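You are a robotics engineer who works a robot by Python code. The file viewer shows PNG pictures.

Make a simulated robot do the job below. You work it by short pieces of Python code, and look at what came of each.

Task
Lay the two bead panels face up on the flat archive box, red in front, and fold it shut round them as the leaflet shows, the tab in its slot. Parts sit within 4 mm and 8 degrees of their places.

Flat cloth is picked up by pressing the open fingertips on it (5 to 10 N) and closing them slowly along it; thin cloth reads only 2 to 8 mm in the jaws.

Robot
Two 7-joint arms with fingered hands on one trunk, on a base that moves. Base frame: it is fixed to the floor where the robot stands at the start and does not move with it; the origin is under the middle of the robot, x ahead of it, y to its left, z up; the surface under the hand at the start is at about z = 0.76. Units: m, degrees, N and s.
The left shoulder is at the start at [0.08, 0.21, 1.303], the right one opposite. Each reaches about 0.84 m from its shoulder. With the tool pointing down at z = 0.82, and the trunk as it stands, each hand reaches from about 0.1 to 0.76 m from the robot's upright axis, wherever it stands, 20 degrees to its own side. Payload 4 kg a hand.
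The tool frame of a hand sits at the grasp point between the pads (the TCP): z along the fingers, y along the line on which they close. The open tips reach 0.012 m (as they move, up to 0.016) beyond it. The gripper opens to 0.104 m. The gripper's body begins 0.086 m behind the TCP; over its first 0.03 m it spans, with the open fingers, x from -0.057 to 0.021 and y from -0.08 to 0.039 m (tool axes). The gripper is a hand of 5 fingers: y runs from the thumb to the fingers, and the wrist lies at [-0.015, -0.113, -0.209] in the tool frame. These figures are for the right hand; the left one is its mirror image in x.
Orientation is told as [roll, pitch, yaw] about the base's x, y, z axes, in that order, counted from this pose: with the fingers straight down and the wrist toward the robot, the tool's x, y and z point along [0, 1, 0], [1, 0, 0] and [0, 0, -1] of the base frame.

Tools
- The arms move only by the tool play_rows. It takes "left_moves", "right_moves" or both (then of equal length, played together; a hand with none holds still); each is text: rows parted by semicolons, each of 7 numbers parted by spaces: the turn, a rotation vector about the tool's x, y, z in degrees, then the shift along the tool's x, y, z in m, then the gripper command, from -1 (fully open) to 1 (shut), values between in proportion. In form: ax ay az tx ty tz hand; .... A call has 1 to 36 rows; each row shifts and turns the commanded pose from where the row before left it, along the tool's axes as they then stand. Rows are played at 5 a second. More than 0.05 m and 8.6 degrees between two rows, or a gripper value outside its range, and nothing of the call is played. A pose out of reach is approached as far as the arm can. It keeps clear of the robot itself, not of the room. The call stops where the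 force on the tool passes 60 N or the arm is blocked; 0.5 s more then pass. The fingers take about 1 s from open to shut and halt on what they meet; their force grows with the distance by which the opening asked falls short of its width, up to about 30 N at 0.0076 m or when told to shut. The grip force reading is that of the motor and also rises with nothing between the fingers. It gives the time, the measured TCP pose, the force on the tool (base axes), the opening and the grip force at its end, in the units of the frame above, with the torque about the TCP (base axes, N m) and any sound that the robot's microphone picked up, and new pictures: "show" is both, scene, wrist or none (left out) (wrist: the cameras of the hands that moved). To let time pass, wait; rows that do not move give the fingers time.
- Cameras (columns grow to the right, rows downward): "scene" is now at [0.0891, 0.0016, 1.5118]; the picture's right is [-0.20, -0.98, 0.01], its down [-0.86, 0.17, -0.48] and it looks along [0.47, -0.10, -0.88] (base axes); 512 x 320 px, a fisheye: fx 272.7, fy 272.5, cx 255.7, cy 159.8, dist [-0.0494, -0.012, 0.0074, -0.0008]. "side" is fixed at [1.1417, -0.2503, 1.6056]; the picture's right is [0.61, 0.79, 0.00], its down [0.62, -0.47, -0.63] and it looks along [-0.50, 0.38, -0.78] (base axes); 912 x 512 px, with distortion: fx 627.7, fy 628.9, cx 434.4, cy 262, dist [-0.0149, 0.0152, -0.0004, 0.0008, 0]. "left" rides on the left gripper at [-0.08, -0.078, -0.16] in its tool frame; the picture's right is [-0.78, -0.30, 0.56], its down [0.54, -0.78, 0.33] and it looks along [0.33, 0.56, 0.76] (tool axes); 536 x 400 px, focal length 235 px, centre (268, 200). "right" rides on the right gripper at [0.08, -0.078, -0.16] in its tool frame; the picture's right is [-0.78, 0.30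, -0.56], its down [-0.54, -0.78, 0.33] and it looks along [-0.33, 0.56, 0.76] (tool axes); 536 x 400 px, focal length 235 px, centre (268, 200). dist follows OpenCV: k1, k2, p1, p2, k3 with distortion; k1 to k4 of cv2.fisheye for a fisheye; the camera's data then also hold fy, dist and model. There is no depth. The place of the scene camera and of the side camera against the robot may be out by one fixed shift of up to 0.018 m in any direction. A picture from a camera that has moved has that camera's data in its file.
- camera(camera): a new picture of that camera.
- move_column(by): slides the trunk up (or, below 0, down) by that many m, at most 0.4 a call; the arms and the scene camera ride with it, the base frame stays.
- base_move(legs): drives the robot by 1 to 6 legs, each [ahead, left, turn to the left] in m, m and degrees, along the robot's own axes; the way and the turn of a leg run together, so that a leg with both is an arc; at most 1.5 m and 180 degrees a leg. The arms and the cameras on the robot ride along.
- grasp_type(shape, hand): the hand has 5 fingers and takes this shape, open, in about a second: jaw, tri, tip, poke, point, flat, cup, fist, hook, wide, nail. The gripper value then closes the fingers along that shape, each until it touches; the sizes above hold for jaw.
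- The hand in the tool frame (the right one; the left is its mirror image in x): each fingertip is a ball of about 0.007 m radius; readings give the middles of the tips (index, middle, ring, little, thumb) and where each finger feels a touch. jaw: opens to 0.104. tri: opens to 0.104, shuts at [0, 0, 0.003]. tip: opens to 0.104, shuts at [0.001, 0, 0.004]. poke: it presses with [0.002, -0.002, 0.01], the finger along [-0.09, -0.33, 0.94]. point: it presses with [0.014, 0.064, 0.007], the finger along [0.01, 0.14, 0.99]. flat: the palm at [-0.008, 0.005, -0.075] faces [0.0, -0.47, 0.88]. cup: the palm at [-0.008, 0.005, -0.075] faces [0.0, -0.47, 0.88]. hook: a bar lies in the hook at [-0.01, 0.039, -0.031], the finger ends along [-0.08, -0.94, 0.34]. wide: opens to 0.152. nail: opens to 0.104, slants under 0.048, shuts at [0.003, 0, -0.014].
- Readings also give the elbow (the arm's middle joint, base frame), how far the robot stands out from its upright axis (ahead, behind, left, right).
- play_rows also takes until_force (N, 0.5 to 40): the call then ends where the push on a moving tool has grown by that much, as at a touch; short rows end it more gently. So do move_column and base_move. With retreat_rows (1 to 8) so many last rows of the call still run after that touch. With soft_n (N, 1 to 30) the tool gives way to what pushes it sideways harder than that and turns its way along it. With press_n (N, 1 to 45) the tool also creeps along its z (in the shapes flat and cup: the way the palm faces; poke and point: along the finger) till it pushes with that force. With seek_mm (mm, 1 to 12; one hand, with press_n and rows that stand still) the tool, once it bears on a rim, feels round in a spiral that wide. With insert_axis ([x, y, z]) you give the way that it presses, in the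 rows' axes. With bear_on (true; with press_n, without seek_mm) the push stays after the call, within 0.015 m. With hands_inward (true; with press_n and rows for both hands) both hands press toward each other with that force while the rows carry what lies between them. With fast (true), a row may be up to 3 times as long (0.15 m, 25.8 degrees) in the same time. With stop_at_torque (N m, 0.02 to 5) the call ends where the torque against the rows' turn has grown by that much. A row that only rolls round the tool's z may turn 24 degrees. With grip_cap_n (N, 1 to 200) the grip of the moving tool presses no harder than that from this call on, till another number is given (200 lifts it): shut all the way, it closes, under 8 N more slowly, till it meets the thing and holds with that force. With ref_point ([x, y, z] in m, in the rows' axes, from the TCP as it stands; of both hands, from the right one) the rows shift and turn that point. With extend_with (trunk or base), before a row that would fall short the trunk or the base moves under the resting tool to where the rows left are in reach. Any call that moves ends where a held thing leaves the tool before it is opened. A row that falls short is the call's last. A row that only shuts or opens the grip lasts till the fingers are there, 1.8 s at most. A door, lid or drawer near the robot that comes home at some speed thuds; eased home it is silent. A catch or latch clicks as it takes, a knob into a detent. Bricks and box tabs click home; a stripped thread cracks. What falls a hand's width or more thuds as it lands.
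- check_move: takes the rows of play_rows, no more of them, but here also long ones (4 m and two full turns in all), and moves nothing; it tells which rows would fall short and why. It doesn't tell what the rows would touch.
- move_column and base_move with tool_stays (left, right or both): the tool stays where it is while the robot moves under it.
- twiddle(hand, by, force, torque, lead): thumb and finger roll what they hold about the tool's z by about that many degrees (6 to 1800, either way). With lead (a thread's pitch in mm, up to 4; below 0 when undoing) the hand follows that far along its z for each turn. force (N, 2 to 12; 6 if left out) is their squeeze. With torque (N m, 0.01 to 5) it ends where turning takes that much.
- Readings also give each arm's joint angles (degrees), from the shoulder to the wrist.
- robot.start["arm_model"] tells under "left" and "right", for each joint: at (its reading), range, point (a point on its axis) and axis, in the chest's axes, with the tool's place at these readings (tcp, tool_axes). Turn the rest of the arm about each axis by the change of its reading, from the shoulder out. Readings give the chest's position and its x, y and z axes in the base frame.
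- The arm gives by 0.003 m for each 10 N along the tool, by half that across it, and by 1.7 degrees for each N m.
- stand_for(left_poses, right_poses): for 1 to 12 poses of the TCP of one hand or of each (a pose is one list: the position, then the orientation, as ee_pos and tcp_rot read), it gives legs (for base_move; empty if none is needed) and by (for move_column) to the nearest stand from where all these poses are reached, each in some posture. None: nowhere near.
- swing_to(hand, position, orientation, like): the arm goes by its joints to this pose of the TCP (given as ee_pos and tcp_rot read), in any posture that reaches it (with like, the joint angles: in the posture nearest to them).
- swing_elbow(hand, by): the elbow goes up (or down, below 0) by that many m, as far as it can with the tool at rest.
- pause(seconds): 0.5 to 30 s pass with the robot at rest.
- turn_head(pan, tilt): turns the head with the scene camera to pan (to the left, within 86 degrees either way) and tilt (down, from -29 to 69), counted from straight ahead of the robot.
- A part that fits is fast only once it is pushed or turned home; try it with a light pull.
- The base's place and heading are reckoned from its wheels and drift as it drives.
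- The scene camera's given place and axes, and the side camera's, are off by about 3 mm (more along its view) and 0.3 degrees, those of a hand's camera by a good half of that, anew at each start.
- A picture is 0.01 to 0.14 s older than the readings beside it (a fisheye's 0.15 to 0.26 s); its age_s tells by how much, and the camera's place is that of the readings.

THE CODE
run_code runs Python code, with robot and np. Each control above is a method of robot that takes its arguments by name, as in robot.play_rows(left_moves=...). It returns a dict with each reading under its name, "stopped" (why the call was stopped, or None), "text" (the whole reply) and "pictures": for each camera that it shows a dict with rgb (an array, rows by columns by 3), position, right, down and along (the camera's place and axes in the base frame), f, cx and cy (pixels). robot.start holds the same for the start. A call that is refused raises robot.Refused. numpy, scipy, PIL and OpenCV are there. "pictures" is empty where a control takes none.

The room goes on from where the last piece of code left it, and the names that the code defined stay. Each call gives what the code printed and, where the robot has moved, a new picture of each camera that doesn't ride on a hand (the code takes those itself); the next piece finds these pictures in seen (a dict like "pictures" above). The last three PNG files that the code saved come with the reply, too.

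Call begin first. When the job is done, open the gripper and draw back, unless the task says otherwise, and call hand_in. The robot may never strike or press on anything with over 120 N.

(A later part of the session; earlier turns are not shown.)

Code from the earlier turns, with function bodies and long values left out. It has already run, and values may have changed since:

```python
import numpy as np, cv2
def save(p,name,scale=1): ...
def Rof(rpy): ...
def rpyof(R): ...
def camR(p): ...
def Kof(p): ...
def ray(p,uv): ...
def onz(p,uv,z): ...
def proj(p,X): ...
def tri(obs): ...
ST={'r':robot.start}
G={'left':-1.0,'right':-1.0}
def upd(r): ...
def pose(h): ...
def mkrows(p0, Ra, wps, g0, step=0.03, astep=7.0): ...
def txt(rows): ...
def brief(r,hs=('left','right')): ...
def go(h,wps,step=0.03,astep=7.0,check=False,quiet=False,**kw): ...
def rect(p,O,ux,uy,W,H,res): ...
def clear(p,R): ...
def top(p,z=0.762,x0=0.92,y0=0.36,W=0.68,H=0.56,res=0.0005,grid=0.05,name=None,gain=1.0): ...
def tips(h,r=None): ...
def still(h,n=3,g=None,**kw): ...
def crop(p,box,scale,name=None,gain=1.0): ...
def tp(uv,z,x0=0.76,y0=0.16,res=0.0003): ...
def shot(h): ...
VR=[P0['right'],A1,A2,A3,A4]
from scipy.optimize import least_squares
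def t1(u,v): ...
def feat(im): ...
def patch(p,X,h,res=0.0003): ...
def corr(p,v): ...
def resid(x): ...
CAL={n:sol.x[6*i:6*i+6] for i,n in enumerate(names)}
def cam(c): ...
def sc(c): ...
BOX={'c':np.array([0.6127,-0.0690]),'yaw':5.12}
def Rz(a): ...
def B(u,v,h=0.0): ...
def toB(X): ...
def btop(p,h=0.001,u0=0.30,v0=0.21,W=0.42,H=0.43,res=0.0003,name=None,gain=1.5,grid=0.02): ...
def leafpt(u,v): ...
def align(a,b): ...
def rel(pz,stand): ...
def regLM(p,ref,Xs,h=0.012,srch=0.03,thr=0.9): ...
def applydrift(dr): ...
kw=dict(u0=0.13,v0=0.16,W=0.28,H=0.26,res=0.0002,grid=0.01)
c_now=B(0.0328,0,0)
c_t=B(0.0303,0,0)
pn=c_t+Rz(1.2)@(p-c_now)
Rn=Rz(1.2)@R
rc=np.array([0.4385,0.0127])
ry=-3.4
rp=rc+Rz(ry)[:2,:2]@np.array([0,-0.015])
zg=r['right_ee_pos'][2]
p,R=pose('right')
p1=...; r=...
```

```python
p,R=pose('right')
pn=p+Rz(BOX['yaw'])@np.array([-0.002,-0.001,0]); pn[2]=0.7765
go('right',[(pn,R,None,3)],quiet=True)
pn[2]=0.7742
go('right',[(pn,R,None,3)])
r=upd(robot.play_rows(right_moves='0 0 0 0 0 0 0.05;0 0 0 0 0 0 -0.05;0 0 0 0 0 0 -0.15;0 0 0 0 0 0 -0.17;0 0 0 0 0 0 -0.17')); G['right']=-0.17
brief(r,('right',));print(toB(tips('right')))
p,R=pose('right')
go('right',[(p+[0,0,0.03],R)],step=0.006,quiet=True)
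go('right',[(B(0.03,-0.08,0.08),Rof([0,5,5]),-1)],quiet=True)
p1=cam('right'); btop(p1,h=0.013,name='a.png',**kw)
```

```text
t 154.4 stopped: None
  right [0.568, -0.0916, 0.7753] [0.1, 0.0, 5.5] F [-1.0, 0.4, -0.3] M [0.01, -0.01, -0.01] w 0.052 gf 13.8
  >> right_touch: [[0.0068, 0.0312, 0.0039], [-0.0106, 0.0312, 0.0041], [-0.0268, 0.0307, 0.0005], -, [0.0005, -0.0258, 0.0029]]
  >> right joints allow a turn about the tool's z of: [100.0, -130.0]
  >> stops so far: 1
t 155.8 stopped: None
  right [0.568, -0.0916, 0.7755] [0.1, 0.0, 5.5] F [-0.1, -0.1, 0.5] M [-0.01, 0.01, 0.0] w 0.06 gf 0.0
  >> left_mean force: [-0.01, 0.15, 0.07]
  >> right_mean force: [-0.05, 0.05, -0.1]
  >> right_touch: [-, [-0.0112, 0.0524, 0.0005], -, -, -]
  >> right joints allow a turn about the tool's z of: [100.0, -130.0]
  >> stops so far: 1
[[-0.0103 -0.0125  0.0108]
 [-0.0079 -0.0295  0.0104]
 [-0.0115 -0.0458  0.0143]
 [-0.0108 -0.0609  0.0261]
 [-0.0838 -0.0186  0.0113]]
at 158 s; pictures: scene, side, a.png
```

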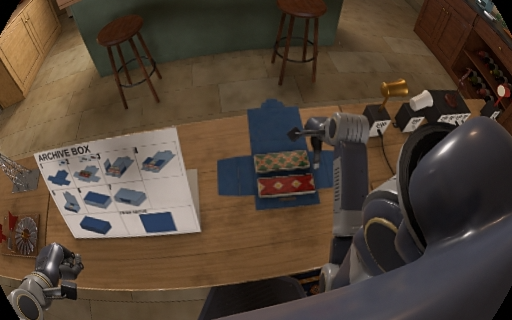

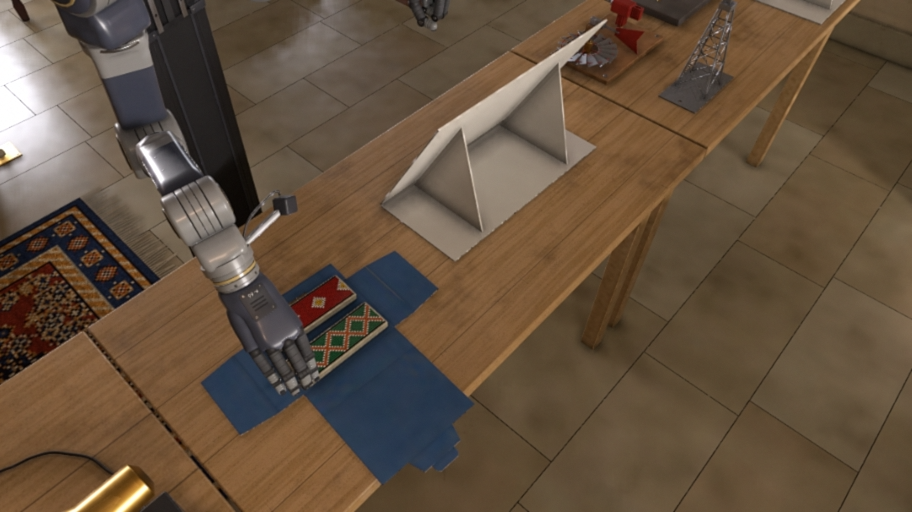

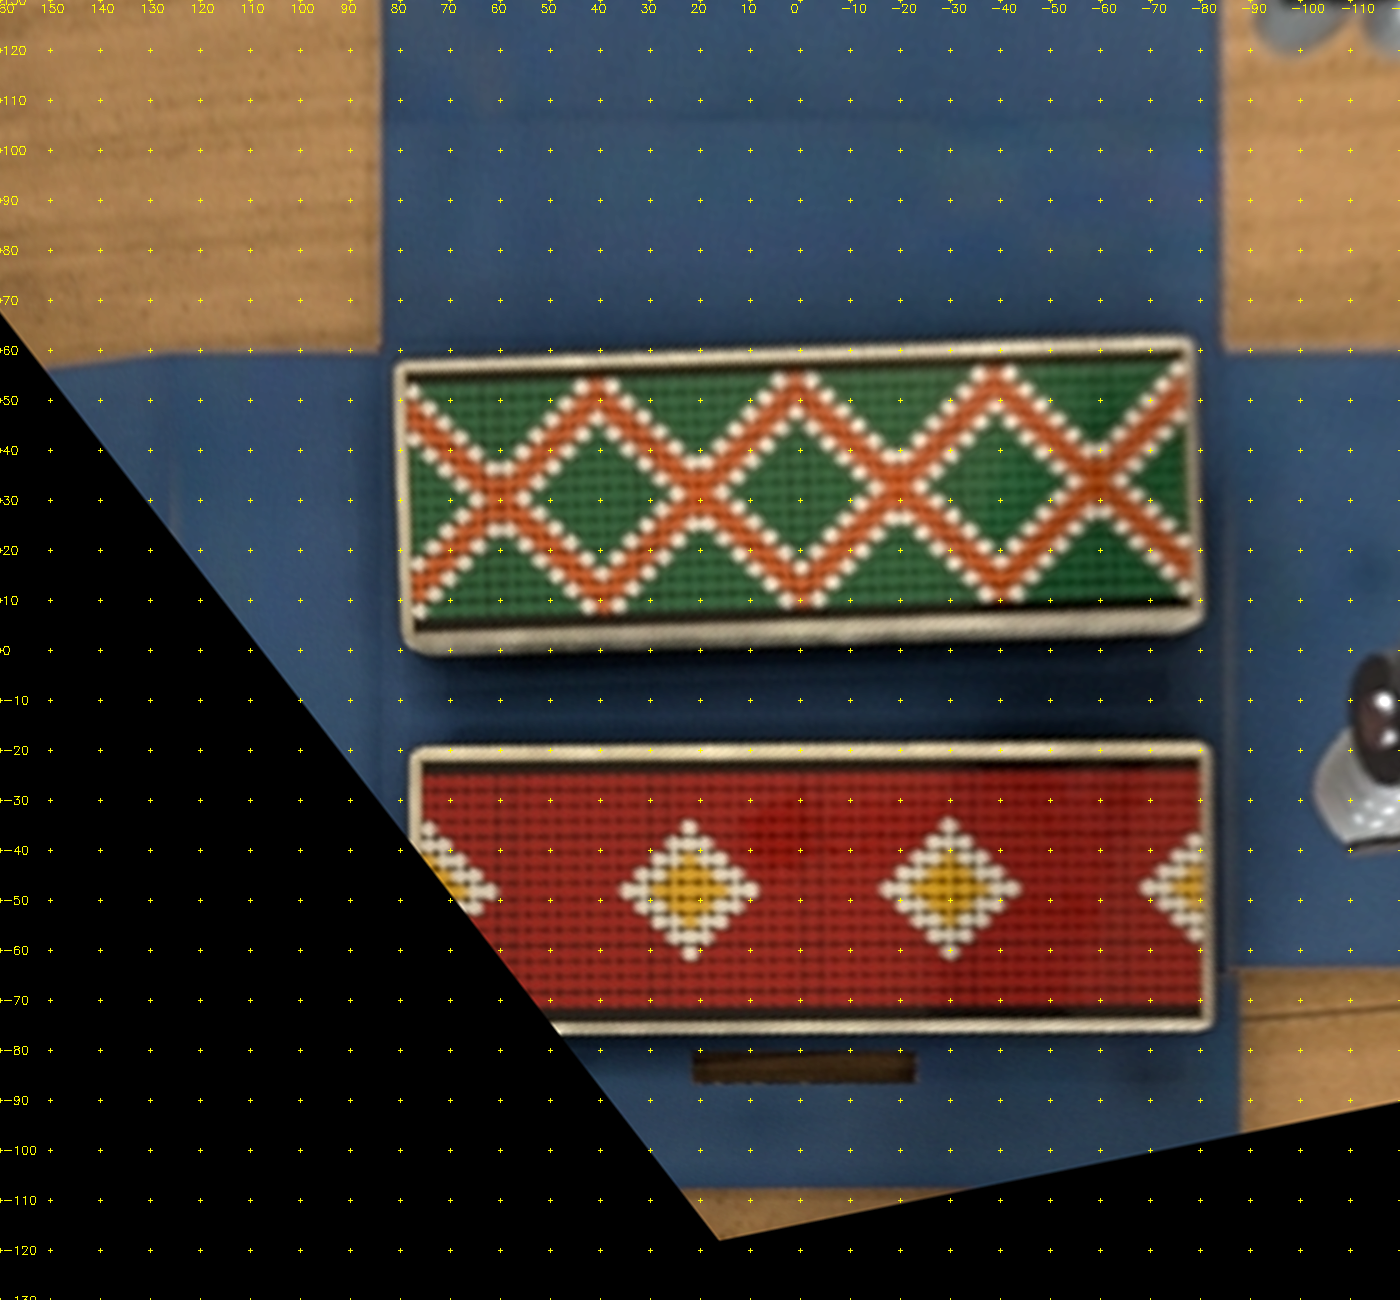

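```python
from scipy.optimize import minimize
from scipy.ndimage import map_coordinates
HP=0.013
def samp(p,X):
    uv=proj(p,X); H,W=p['rgb'].shape[:2]
    ok=(uv[:,0]>1)&(uv[:,0]<W-2)&(uv[:,1]>1)&(uv[:,1]<H-2)&(((X-p['position'])@p['along'])>0)
    a=p.setdefault('_f',p['rgb'].astype(np.float32))
    return np.stack([map_coordinates(a[...,k],[uv[:,1],uv[:,0]],order=1) for k in range(3)],1),ok
gu,gv=np.meshgrid(np.arange(-0.026,0.0261,0.001),np.arange(-0.078,0.0781,0.001),indexing='ij')
PG=np.stack([gu.ravel(),gv.ravel(),0*gu.ravel()],1)
def ppts(x,h=HP): return B(x[0],x[1],h)+PG@Rz(BOX['yaw']+x[2]).T
def pf(c):
    c=c+8; s=c.sum(1); return np.stack([(c[:,0]-c[:,1])/s*3,np.log(s)*0.5],1)
TPL={}
TPL['green']=pf(samp(p1,ppts([0.0324,0.0002,1.8]))[0])
_b=dict(BOX); BOX.update(c=np.array([0.6136,-0.0689]),yaw=5.12)
pr7=corr(VR[7],CAL['right'])
d1=np.array([0.82-1280*0.0003,0.3-875*0.0003,0.773]);d2=np.array([0.82-1290*0.0003,0.3-1046*0.0003,0.773])
m=toB((d1+d2)/2+Rz(-3.3)@np.array([0,0.0018,0]))
TPL['red']=pf(samp(pr7,ppts([m[0],m[1],-3.3-5.12],h=0.012))[0]); BOX.update(_b)
from scipy.ndimage import gaussian_filter
def hp(f,w):
    f=f.reshape(gu.shape+(2,)); w=w.reshape(gu.shape).astype(float)
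    return np.stack([(f[...,k]-gaussian_filter(f[...,k]*w,6)/(gaussian_filter(w,6)+1e-6)) for k in range(2)],-1).reshape(-1,2)
def panel(p,nm,x0,h=HP,srch=True):
    T=TPL[nm]
    def cost(x):
        c,ok=samp(p,ppts([x[0]/1000,x[1]/1000,x[2]],h)); ok=ok&(c[:,2]<np.maximum(c[:,0],c[:,1])*0.97)
        if ok.sum()<500: return 1
        a=hp(pf(c),ok)[ok];b=hp(T,ok)[ok]
        return -(a*b).sum()/np.sqrt((a*a).sum()*(b*b).sum())
    x0=np.array([x0[0]*1000,x0[1]*1000,x0[2]],float)
    if srch:
        c=[(cost(x0+[du,dv,0]),du,dv) for du in range(-8,9,2) for dv in range(-8,9,2)]; _,du,dv=min(c); x0=x0+[du,dv,0]
    s=minimize(cost,x0,method='Nelder-Mead',options=dict(initial_simplex=[x0,x0+[1,0,0],x0+[0,1,0],x0+[0,0,1]],xatol=0.03,fatol=1e-4))
    return np.round(s.x,1),round(-s.fun,2)
# outline segments (u0,v0,u1,v1), blue on the left-hand side given by normal
SEG={'lid':[(0.075,0.0878,0.22,0.0878,0,1),(0.075,-0.0878,0.22,-0.0878,0,-1)],
     'front':[(-0.1100,-0.085,-0.1100,0.085,-1,0),(-0.106,0.0905,-0.072,0.0905,0,1),(-0.106,-0.0905,-0.072,-0.0905,0,-1)],
     'left':[(0.0645,0.095,0.0645,0.128,1,0),(-0.0645,0.096,-0.0645,0.128,-1,0),(-0.05,0.192,0.05,0.192,0,1)],
     'right':[(0.0645,-0.095,0.0645,-0.128,1,0),(-0.0645,-0.096,-0.0645,-0.128,-1,0),(-0.05,-0.192,0.05,-0.192,0,-1)]}
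def fitbox(ps,parts=('lid','front','left','right'),rng=0.008,setit=True):
    if isinstance(ps,dict): ps=[ps]
    A=[];b=[];ts=np.arange(-rng,rng,0.0002)
    for p in ps:
      for k in parts:
        for u0,v0,u1,v1,nu,nv in SEG[k]:
            n=max(2,int(np.hypot(u1-u0,v1-v0)/0.004))
            for s in np.linspace(0,1,n):
                u,v=u0+(u1-u0)*s,v0+(v1-v0)*s
                X=np.array([B(u+nu*t,v+nv*t,0.001) for t in ts]); c,ok=samp(p,X)
                if not ok.all(): continue
                f=(c[:,2]-c[:,0])/(c[:,2]+c[:,0]+10)
                if f[:5].mean()<0.2 or f[-5:].mean()>-0.15: continue
                g=c[:,0]-c[:,2]; g=(g-g[:5].mean())/(g[-5:].mean()-g[:5].mean())
                i=np.argmax(g>0.5); t=ts[i-1]+0.0002*(0.5-g[i-1])/(g[i]-g[i-1])
                A.append([nu,nv,(-v*nu+u*nv)]);b.append(t)
    A=np.array(A);b=np.array(b)
    s=least_squares(lambda x:np.concatenate([A@x-b,x*1e-3]),np.zeros(3),loss='soft_l1',f_scale=0.0003)
    x=s.x; print('box fit n',len(b),'du,dv mm',np.round(x[:2]*1000,1),'dyaw',round(np.degrees(x[2]),2),'res',round(np.median(np.abs(s.fun))*1000,2))
    if setit: BOX['c']=B(x[0],x[1])[:2]; BOX['yaw']+=np.degrees(x[2])
    return x
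PAN={'green':[0.0324,0,1.8],'red':[-0.047,-0.002,0]}
def panels(p,which=('green','red')):
    for nm in which:
        x,s=panel(p,nm,PAN[nm]); print(nm,x,s)
        if s>0.5: PAN[nm]=[x[0]/1000,x[1]/1000,x[2]]
fitbox(p1); panels(p1)
```

```text
box fit n 118 du,dv mm [-0.8 -1.4] dyaw 0.44 res 0.4
green [33.2  1.4  1.4] 1.0
red [-47.2  -0.6   0.2] 0.95
at 158 s; pictures: none, as the robot has not moved
```

```python
import inspect
def fitbox(ps,parts=('lid','front','left','right'),rng=0.008,setit=True):
    if isinstance(ps,dict): ps=[ps]
    A=[];b=[];ts=np.arange(-rng,rng,0.0002)
    for p in ps:
      for k in parts:
        for u0,v0,u1,v1,nu,nv in SEG[k]:
            n=max(2,int(np.hypot(u1-u0,v1-v0)/0.004))
            for s in np.linspace(0,1,n):
                u,v=u0+(u1-u0)*s,v0+(v1-v0)*s
                X=B(u,v,0.001)+ts[:,None]*(Rz(BOX['yaw'])@np.array([nu,nv,0.])); c,ok=samp(p,X)
                if not ok.all(): continue
                f=(c[:,2]-c[:,0])/(c[:,2]+c[:,0]+10)
                if f[:5].mean()<0.2 or f[-5:].mean()>-0.15: continue
                g=c[:,0]-c[:,2]; g=(g-g[:5].mean())/(g[-5:].mean()-g[:5].mean())
                i=np.argmax(g>0.5); t=ts[i-1]+0.0002*(0.5-g[i-1])/(g[i]-g[i-1])
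                A.append([nu,nv,(-v*nu+u*nv),1]);b.append(t)
    A=np.array(A);b=np.array(b)
    s=least_squares(lambda x:np.concatenate([A@x-b,x*[1e-3,1e-3,1e-4,1.0]]),np.zeros(4),loss='soft_l1',f_scale=0.0003,x_scale=[.001,.001,.01,.001])
    x=s.x; print('box fit n',len(b),'du,dv mm',np.round(x[:2]*1000,1),'dyaw',round(np.degrees(x[2]),2),'bias',round(x[3]*1000,2),'res',round(np.median(np.abs(s.fun))*1000,2))
    if setit: BOX['c']=B(x[0],x[1])[:2]; BOX['yaw']+=np.degrees(x[2])
    return x
fitbox(p1); panels(p1); print(BOX)
RB=lambda r=0,p=0,y=0: Rz(BOX['yaw'])@Rof([r,p,y])
go('right',[(B(-0.152,0.011,0.06),RB(),-1),(B(-0.152,0.011,0.0145),RB())],step=0.015)
print(toB(tips('right')))
r=go('right',[(B(-0.130,0.011,0.0145),RB())],step=0.002)
print(toB(tips('right')))
p1=cam('right');fitbox(p1); panels(p1)
btop(p1,h=0.013,name='a.png',u0=0.13,v0=0.16,W=0.28,H=0.26,res=0.0003,grid=0.01)
```

```text
box fit n 117 du,dv mm [0.2 0.5] dyaw -0.13 bias 0.52 res 0.16
green [33.1  1.   1.5] 1.0
red [-47.4  -1.1   0.3] 0.95
{'c': array([ 0.6148, -0.0697]), 'yaw': np.float64(5.530179194721373)}
t 162.5 stopped: None
  right [0.4635, -0.0737, 0.7762] [0.1, -0.2, 5.7] F [-0.8, -0.2, 0.5] M [-0.03, 0.0, -0.01] w 0.1019 gf 0.1
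  >> right joints allow a turn about the tool's z of: [20.0, -70.0]
  >> stops so far: 1
[[-0.0929  0.0169  0.0119]
 [-0.0922 -0.0004  0.0116]
 [-0.0916 -0.0165  0.0157]
 [-0.0943 -0.0325  0.034 ]
 [-0.2111  0.0104  0.013 ]]
t 165.0 stopped: None
  right [0.4849, -0.0716, 0.7751] [-0.1, -0.2, 5.1] F [-0.9, 0.7, 0.0] M [-0.01, -0.04, 0.01] w 0.1019 gf 0.0
  >> right_touch: [-, [-0.0112, 0.0683, 0.0001], -, -, -]
  >> right joints allow a turn about the tool's z of: [30.0, -70.0]
  >> stops so far: 1
[[-0.0713  0.0163  0.0108]
 [-0.0708 -0.001   0.0105]
 [-0.0704 -0.0171  0.0147]
 [-0.0732 -0.033   0.0331]
 [-0.1895  0.011   0.0119]]
box fit n 102 du,dv mm [2.4 1.9] dyaw -0.11 bias 0.5 res 0.1
green [34.6 -0.6  1.7] 0.91
red [-32.7  -2.4   1.6] 0.59
at 165 s; pictures: scene, side, a.png
```

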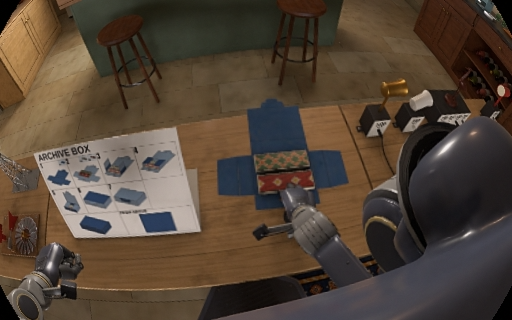

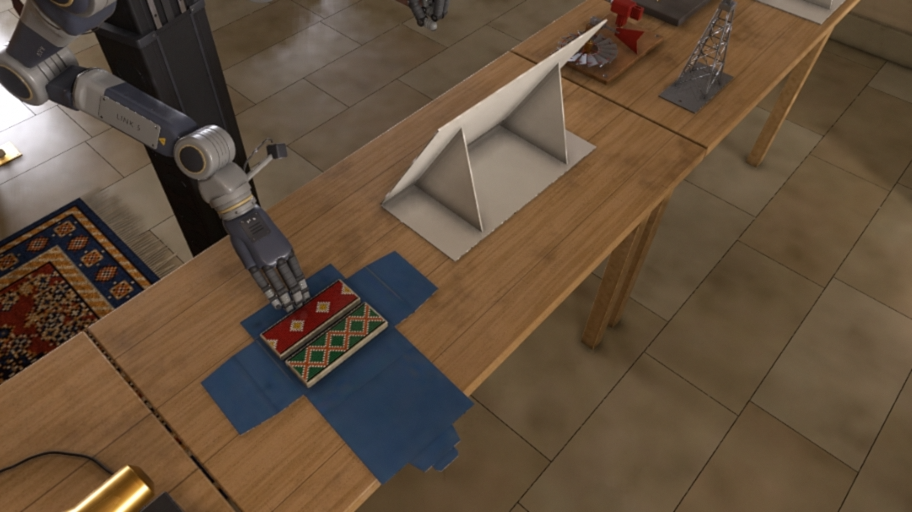

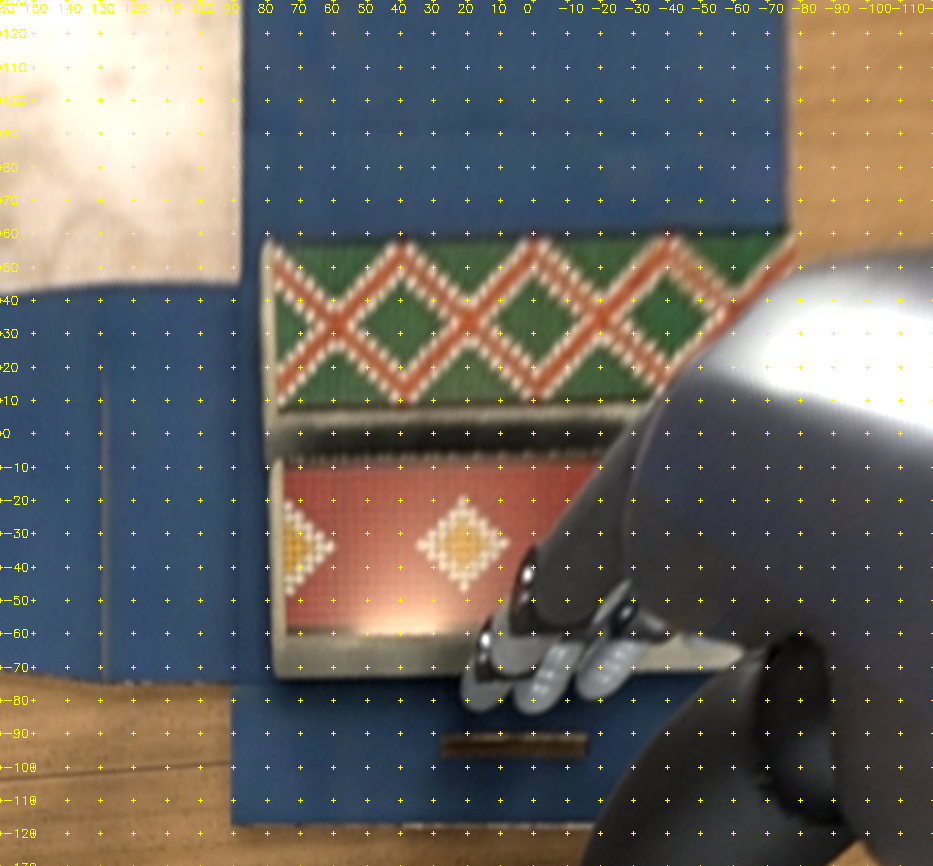

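```python
HP=0.0138
def panels(p,which=('green','red')):
    for nm in which:
        x,s=panel(p,nm,PAN[nm],h=HP); print(nm,x,s)
        if s>0.5: PAN[nm]=[x[0]/1000,x[1]/1000,x[2]]
def lookR(parts=('lid','front','left','right'),img='a.png'):
    go('right',[(B(0.03,-0.115,0.11),RB(10,8,5))],quiet=True); still('right',2)
    p=cam('right'); fitbox(p,parts); panels(p)
    if img: btop(p,h=HP,name=img,u0=0.13,v0=0.2,W=0.4,H=0.26,res=0.0003,grid=0.01)
    return p
go('right',[(B(-0.136,0.011,0.0145),RB()),(B(-0.136,0.011,0.06),RB())],step=0.01,quiet=True)
p1=lookR()
```

```text
box fit n 138 du,dv mm [-2.7 -1.2] dyaw -0.1 bias 0.05 res 0.12
green [32.7  1.1  1.6] 0.97
red [-34.3  -1.3   1.5] 0.98
at 169 s; pictures: scene, side, a.png
```

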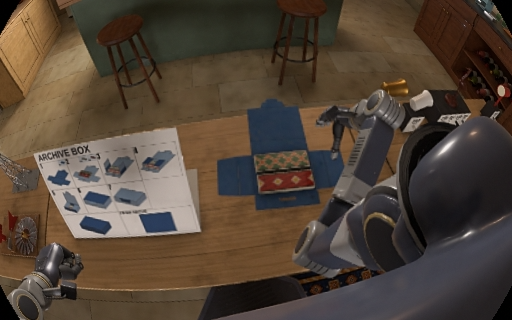

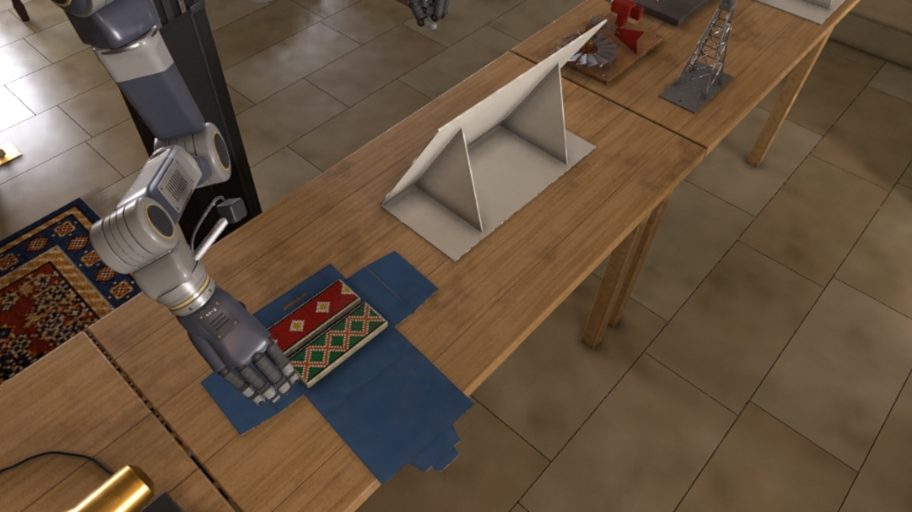

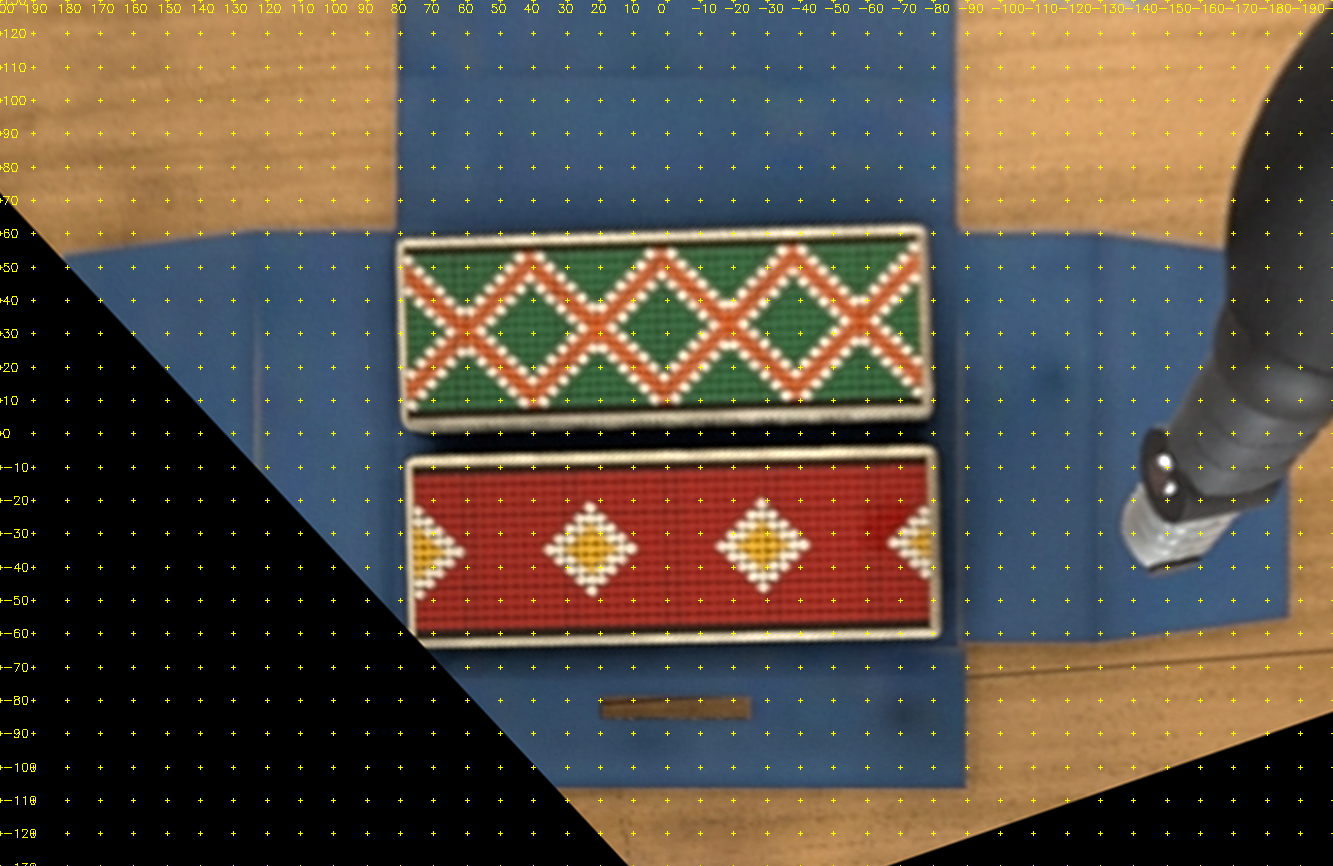

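```python
import io,contextlib
def quietly(f,*a,**k):
    with contextlib.redirect_stdout(io.StringIO()): return f(*a,**k)
r=upd(robot.grasp_type(shape='poke',hand='right')); still('right',3); print(ST['r']['right_fingertips'])
def tipgo(h,i,X,R,**k):
    t=np.array(ST['r'][h+'_fingertips'][i]); return go(h,[(np.array(X)-R@t,R)],**k)
def nudge(nm,uv,d,dist,R,h='right',parts=('lid','front','left','right'),hh=0.011):
    d=np.array(d,float); s0=np.array(uv)-d*0.013
    tipgo(h,0,B(s0[0],s0[1],0.045),R,quiet=True); tipgo(h,0,B(s0[0],s0[1],hh),R,step=0.008,quiet=True); still(h,2)
    keep=dict(BOX)
    def meas():
        p=cam(h); quietly(fitbox,p,parts); x,s=panel(p,nm,PAN[nm],h=HP); return x,s
    x0,s=meas(); print('start',x0,s,toB(tips(h)[0]))
    dw=Rz(BOX['yaw'])@np.array([d[0],d[1],0]); done=0;tot=0
    for i in range(14):
        st=0.003 if i==0 else (0.0012 if done<0.0004 else max(0.0005,min(0.002,(dist-done)*0.8)))
        p,Rn=pose(h); go(h,[(p+dw*st,Rn,None,2)],quiet=True); tot+=st
        x,s=meas(); done=float((x[:2]-x0[:2])@d)/1000; print(round(tot*1000,1),x,s,round(done*1000,1))
        if done>dist-0.0004 or s<0.4: break
    PAN[nm]=list(np.array(PAN[nm])+(x-x0)*[0.001,0.001,1])
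    p,Rn=pose(h); go(h,[(p-dw*0.005,Rn),(p-dw*0.005+[0,0,0.04],Rn)],step=0.01,quiet=True)
    BOX.update(keep)
nudge('green',(0.0615,-0.024),(-1,0),0.0022,RB(0,0,0))
```

```text
[[0.0021, 0.0011, 0.0029], [-0.0092, -0.0036, -0.0475], [-0.025, -0.0069, -0.0555], [-0.0379, -0.0084, -0.0615], [0.006, -0.0029, -0.0403]]
start [33.5  0.9  1.8] 0.94 [ 0.0758 -0.0242  0.011 ]
3.0 [33.4  1.   1.8] 0.93 0.1
4.2 [33.4  1.   1.7] 0.93 0.1
5.4 [33.4  1.   1.8] 0.92 0.1
6.6 [32.8  0.6  1.7] 0.91 0.7
7.8 [33.2  0.9  1.5] 0.91 0.3
9.0 [30.8  0.7  0.7] 0.92 2.7
at 181 s; pictures: scene, side
```

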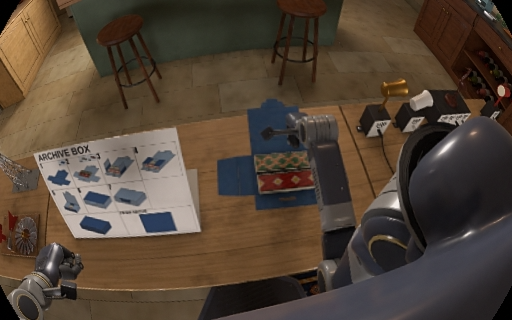

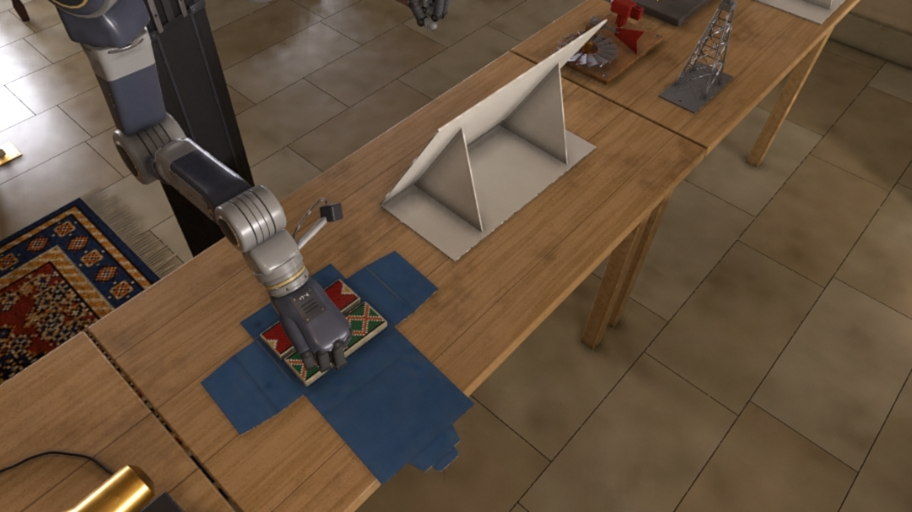

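```python
nudge('red',(-0.0635,0.013),(1,0),0.0036,RB(0,-12,0))
nudge('red',(-0.031,-0.0820),(0,1),0.0013,RB(0,0,0))
p1=lookR()
```

```text
start [-33.9  -2.1   1.1] 0.44 [-0.0774  0.0115  0.0116]
3.0 [-33.3  -2.2   1.5] 0.44 0.6
5.0 [-33.4  -2.2   1.4] 0.43 0.5
7.0 [-32.9  -1.6   0.2] 0.41 1.0
9.0 [-25.8  -2.2   0.1] 0.46 8.1
start [-26.3  -1.4   0.1] 0.93 [-0.034  -0.0936  0.0098]
3.0 [-26.2  -1.3   0.1] 0.92 0.1
4.2 [-26.3  -1.5   0.1] 0.94 -0.1
5.4 [-26.3  -1.6   0.1] 0.92 -0.2
6.6 [-26.3  -1.4   0.1] 0.93 0.0
7.8 [-26.3  -1.6   0.1] 0.94 -0.2
9.0 [-26.3  -1.4   0.1] 0.93 0.0
10.2 [-26.9   0.9  -0.2] 0.91 2.3
box fit n 144 du,dv mm [0.3 1.3] dyaw -0.03 bias 0.22 res 0.13
green [31.1  1.4 -0. ] 0.98
red [-27.9   1.3  -0.5] 0.98
at 202 s; pictures: scene, side, a.png
```

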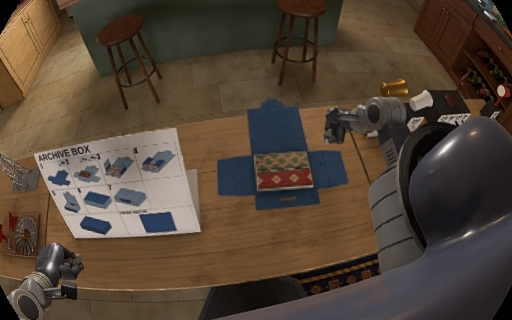

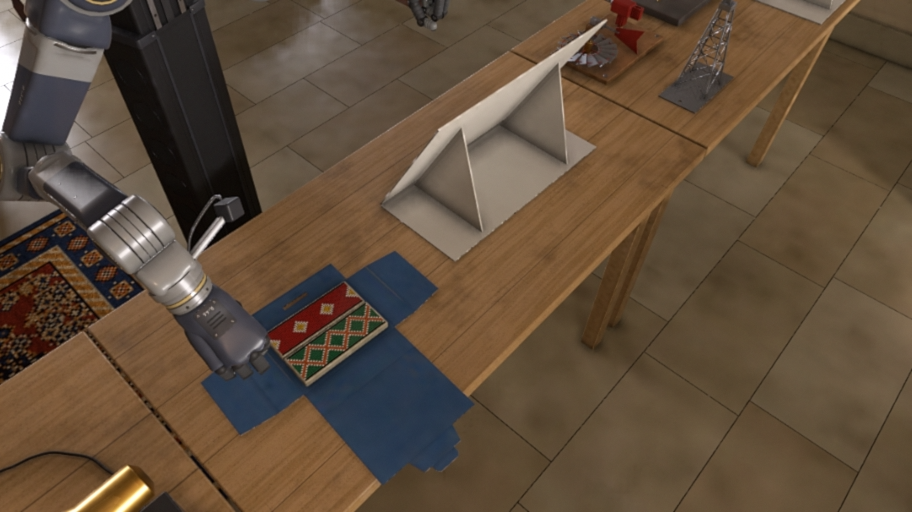

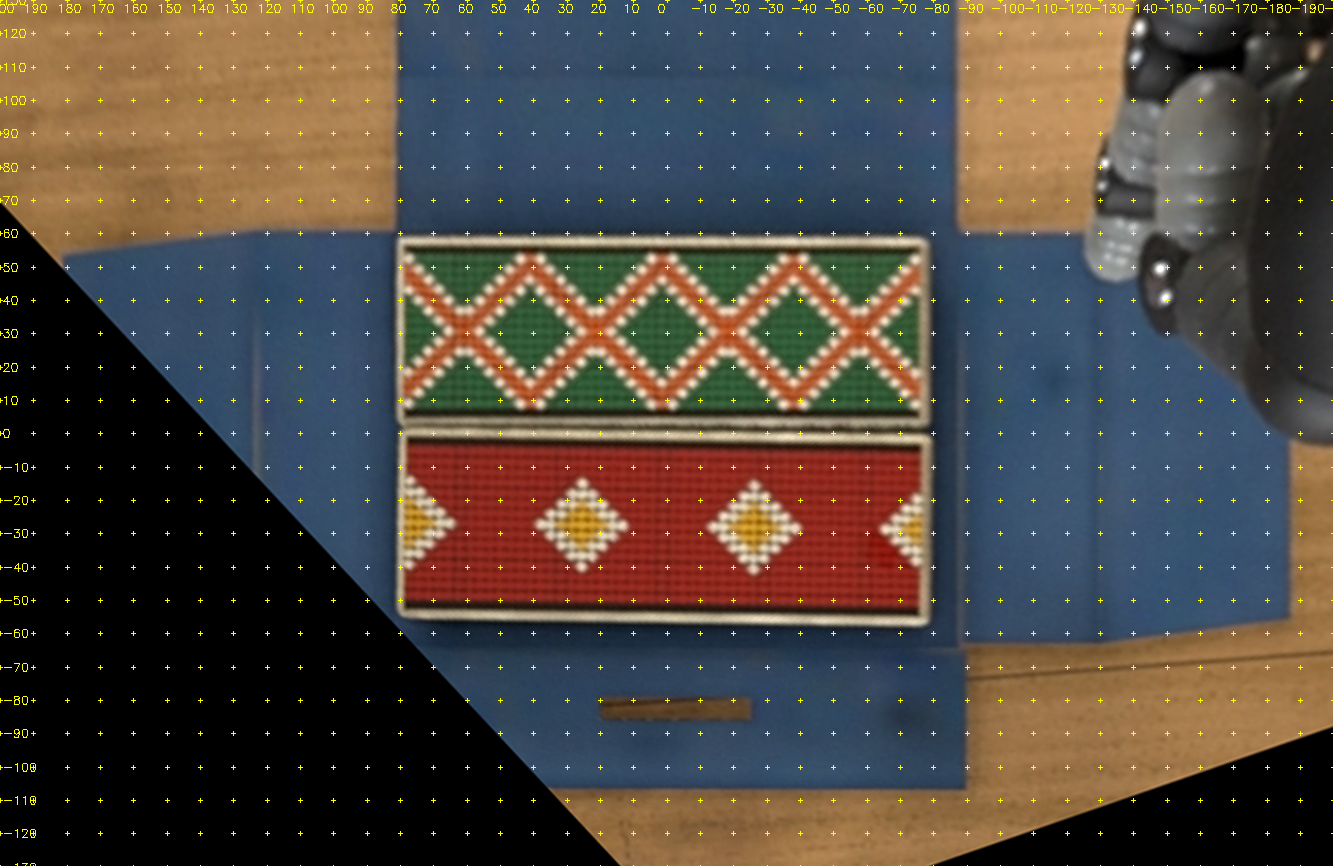

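```python
go('right',[([0.58,-0.10,0.93],Rof([0,0,25]))],quiet=True)
r=upd(robot.base_move(legs=[[0,0,-19.7],[-0.03,-0.085,0]])); brief(r); print(r['robot x, y, heading'],r['left_elbow'],r['right_elbow'])
r=upd(robot.turn_head(pan=0,tilt=62))
go('left',[([0.40,0.16,1.0],Rof([0,0,5]))])
p1=lookR(); print(BOX, ST['r']['right_elbow'],ST['r']['left_elbow'])
```

```text
t 206.4 stopped: None
  left [0.3738, 0.2451, 0.9599] [-0.5, 0.1, 5.6] F [0.0, -0.4, -0.6] M [-0.03, 0.0, 0.0] w 0.0 gf 0.1
  right [0.4997, -0.3291, 0.9295] [0.2, 0.1, 5.2] F [0.1, -0.1, 0.3] M [-0.04, -0.01, 0.03] w 0.0002 gf 0.1
  >> stops so far: 1
[0.1238, -0.0863, 5.3] [0.0183, 0.1587, 1.0028] [0.1175, -0.4403, 1.0188]
t 208.9 stopped: None
  left [0.374, 0.2361, 0.9642] [-0.5, 0.1, 5.6] F [0.3, -0.8, -0.3] M [-0.02, 0.0, -0.01] w 0.0 gf 0.1
  >> left hand out of reach, approached as far as the arm can: row 1 (row 1: the arm would meet the robot's body; short by 0.015 m and 0.0 degrees)
  >> left joints allow a turn about the tool's z of: [150.0, 0.0]
  >> stops so far: 1
box fit n 144 du,dv mm [-1.1 -1.1] dyaw 0.16 bias -0.01 res 0.09
green [30.9  1.3  0. ] 0.97
red [-27.9   1.1  -0.5] 0.99
{'c': array([ 0.6136, -0.0688]), 'yaw': np.float64(5.451387840815651)} [0.3106, -0.1861, 0.9885] [0.0229, 0.1653, 1.006]
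at 213 s; pictures: scene, side, a.png
```

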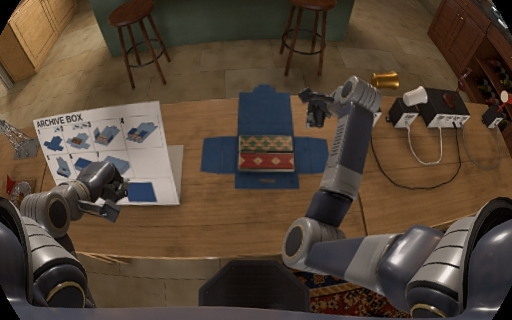

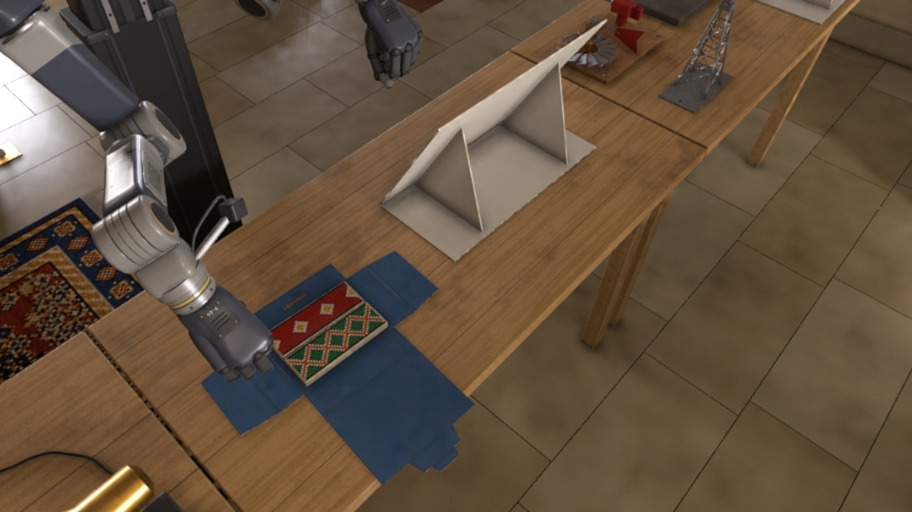

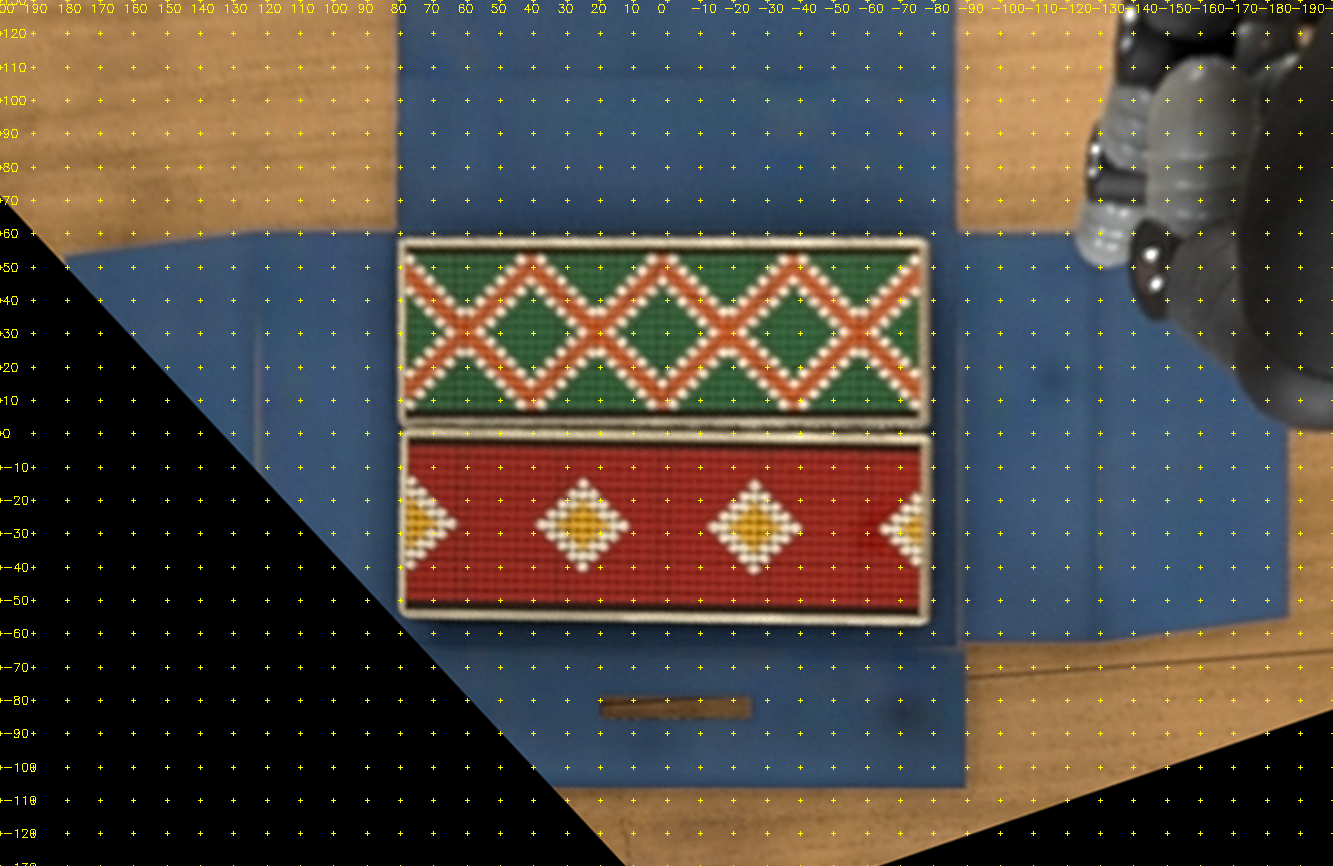

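```python
r=go('left',[([0.38,0.24,0.90],Rof([0,0,5])),([0.40,0.14,0.88],Rof([0,0,5]))],step=0.015); print(r['left_elbow'],r['left_joint angles'])
def drag(nm,d,h='right',R=None,parts=('lid','front','left','right'),N=2.0,off=(0,0)):
    R=RB() if R is None else R
    d=np.array(d,float);dist=np.linalg.norm(d);d/=dist
    u,v=PAN[nm][0]+off[0],PAN[nm][1]+off[1]
    tipgo(h,0,B(u,v,0.04),R,quiet=True); tipgo(h,0,B(u,v,0.024),R,step=0.008,quiet=True)
    r=still(h,5,press_n=N); print(r[h+'_wrist_force'],toB(tips(h)[0]))
    keep=dict(BOX)
    def meas():
        p=cam(h); quietly(fitbox,p,parts); x,s=panel(p,nm,PAN[nm],h=HP); return x,s
    x0,s=meas(); print('start',x0,s); c0=BOX['c'].copy(); done=0
    for i in range(8):
        st=max(0.0006,min(0.0015,(dist-done)*0.7))
        t=R.T@Rz(BOX['yaw'])@np.array([d[0],d[1],0])*st/2
        upd(robot.play_rows(**{h+'_moves':txt([[0,0,0,*t,G[h]]]*2)},press_n=N))
        x,s=meas(); done=float((x[:2]-x0[:2])@d)/1000; print(x,s,round(done*1000,1),'box moved',np.round((BOX['c']-c0)*1000,1),np.round(toB(tips(h)[0])*1000,1))
        if done>dist-0.0005 or s<0.4: break
    PAN[nm]=list(np.array(PAN[nm])+(x-x0)*[0.001,0.001,1])
    p,Rn=pose(h); go(h,[(p+[0,0,0.03],Rn)],step=0.008,quiet=True)
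drag('red',(-0.0026,-0.0009),off=(0,0.003))
p1=lookR(img=None)
```

```text
t 216.5 stopped: None
  left [0.3993, 0.14, 0.8784] [-0.2, 0.1, 4.7] F [-0.3, -0.1, -1.1] M [-0.03, -0.02, -0.01] w 0.0 gf 0.1
  >> left joints allow a turn about the tool's z of: [130.0, -80.0]
  >> stops so far: 1
[-0.0083, 0.1546, 1.0232] [-13.0, -34.9, 2.6, 134.0, -6.7, -63.0, 11.6]
[-0.3, -0.3, 2.5] [-0.0274  0.004   0.0209]
start [-27.9   0.5  -0.4] 0.64
[-27.8   0.3  -0.4] 0.64 -0.0 box moved [0.3 0.7] [-31.2   3.7  22.6]
[-27.7   0.2  -0.4] 0.65 -0.1 box moved [-0.7  0.4] [-28.4   4.1  21.1]
[-27.5   0.6  -0.4] 0.66 -0.4 box moved [-1.1  0.2] [-30.8   4.5  20.7]
[-27.6   0.3  -0.4] 0.65 -0.2 box moved [-1.5  1. ] [-32.2   2.1  21.6]
[-28.    0.6  -0.5] 0.64 0.1 box moved [ 0.5 -0.2] [-39.8   3.6  22.1]
[-27.8   0.   -0.6] 0.65 0.1 box moved [-0.2  0.2] [-38.7   1.5  20.9]
[-27.7   0.2  -0.4] 0.66 -0.1 box moved [-0.3 -0.2] [-37.9   2.9  20.3]
[-28.    0.2  -0.6] 0.65 0.2 box moved [1.1 1.2] [-38.9   0.6  21.9]
box fit n 145 du,dv mm [-1.9 -0.8] dyaw 0.12 bias 0.02 res 0.14
green [31.   1.5 -0. ] 0.97
red [-28.    1.1  -0.5] 0.99
at 230 s; pictures: scene, side
```

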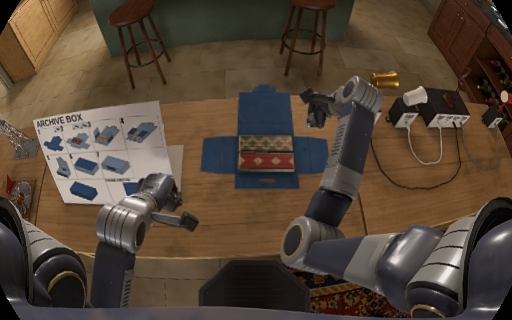

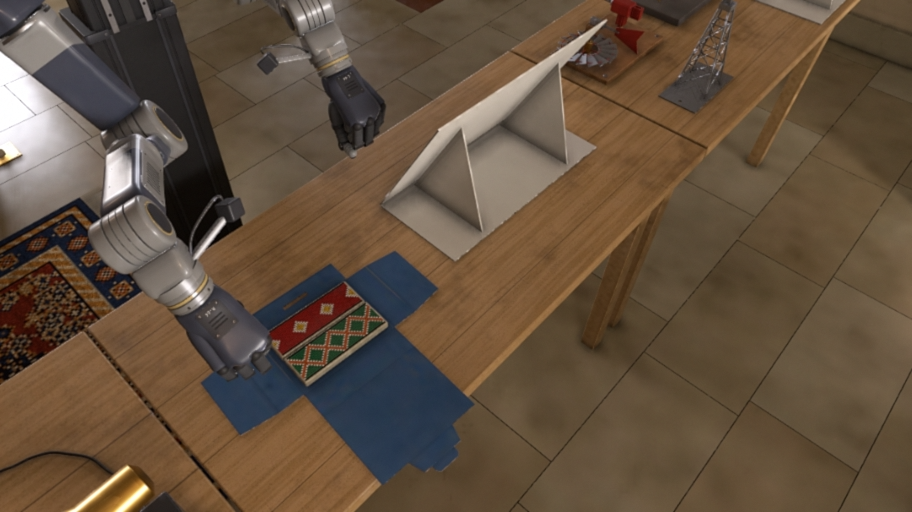

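```python
drag('red',(-0.0025,-0.0009),off=(0,0.003),R=RB(0,-35,0),N=4.0)
p1=lookR(img=None)
```

```text
[-0.6, 0.5, 4.2] [-0.0282 -0.0011  0.0198]
start [-28.1   0.4  -0.7] 0.58
[-27.9   0.1  -0.8] 0.58 -0.1 box moved [-0.5 -0.5] [-29.   -0.3  18.5]
[-28.    0.2  -0.4] 0.58 -0.0 box moved [-0.2 -0.9] [-29.5   0.   19.3]
[-27.9   0.   -0.6] 0.59 -0.1 box moved [-1.5 -1.2] [-29.5  -0.1  20.5]
[-27.9   0.1  -0.1] 0.59 -0.1 box moved [-1.6 -0.3] [-30.6  -0.9  18.5]
[-27.7  -0.1  -0.3] 0.6 -0.2 box moved [-4.4 -1.7] [-29.4  -1.6  20.6]
[-28.1   0.1  -0.5] 0.58 0.1 box moved [-4.2 -2.3] [-32.4  -0.7  18.3]
[-28.3  -0.2  -0.7] 0.59 0.4 box moved [-7.7 -3.1] [-32.5   0.7  20.1]
[-28.3  -0.5  -0.7] 0.57 0.5 box moved [-6.2 -3.1] [-41.9   1.5  18.2]
box fit n 145 du,dv mm [-3.6 -1.6] dyaw -0.22 bias 0.33 res 0.17
green [31.2  1.5 -0.1] 0.98
red [-28.5   1.1  -0.5] 0.98
at 244 s; pictures: scene, side
```

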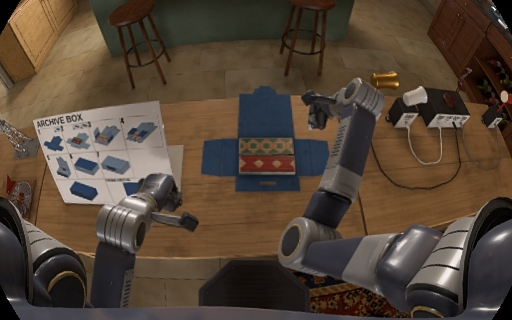

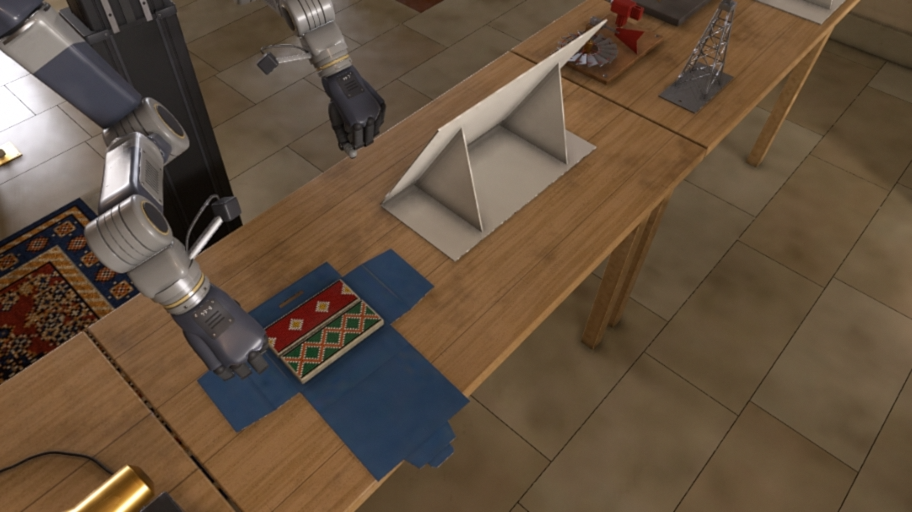

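```python
go('right',[(B(-0.02,-0.16,0.14),RB())],quiet=True)
r=upd(robot.grasp_type(shape='hook',hand='right')); G['right']=-1
for g in [-1,-0.5,0,-1]:
    r=still('right',5,g); print(g,r['right_width'],r['right_fingertips'])
pl=cam('left'); save(pl,'a.png',2); save(cam('right'),'b.png',2)
```

```text
-1 0.0399 [[0.0079, 0.0333, -0.0161], [-0.0098, 0.0372, -0.0096], [-0.0278, 0.0308, -0.017], [-0.0472, 0.0208, -0.03], [0.0487, 0.0498, -0.0421]]
-0.5 0.0299 [[0.0069, 0.02, -0.024], [-0.0091, 0.0229, -0.0179], [-0.0277, 0.0179, -0.0243], [-0.0444, 0.0105, -0.0364], [0.0492, 0.0475, -0.0422]]
0 0.02 [[0.0075, 0.0109, -0.0337], [-0.0099, 0.0117, -0.0283], [-0.0272, 0.0081, -0.0334], [-0.0447, 0.0035, -0.0449], [0.0478, 0.0488, -0.0423]]
-1 0.04 [[0.008, 0.0328, -0.0173], [-0.01, 0.0371, -0.0107], [-0.0285, 0.0307, -0.0166], [-0.046, 0.0208, -0.0307], [0.049, 0.0496, -0.042]]
at 253 s; pictures: scene, side, a.png, b.png
```

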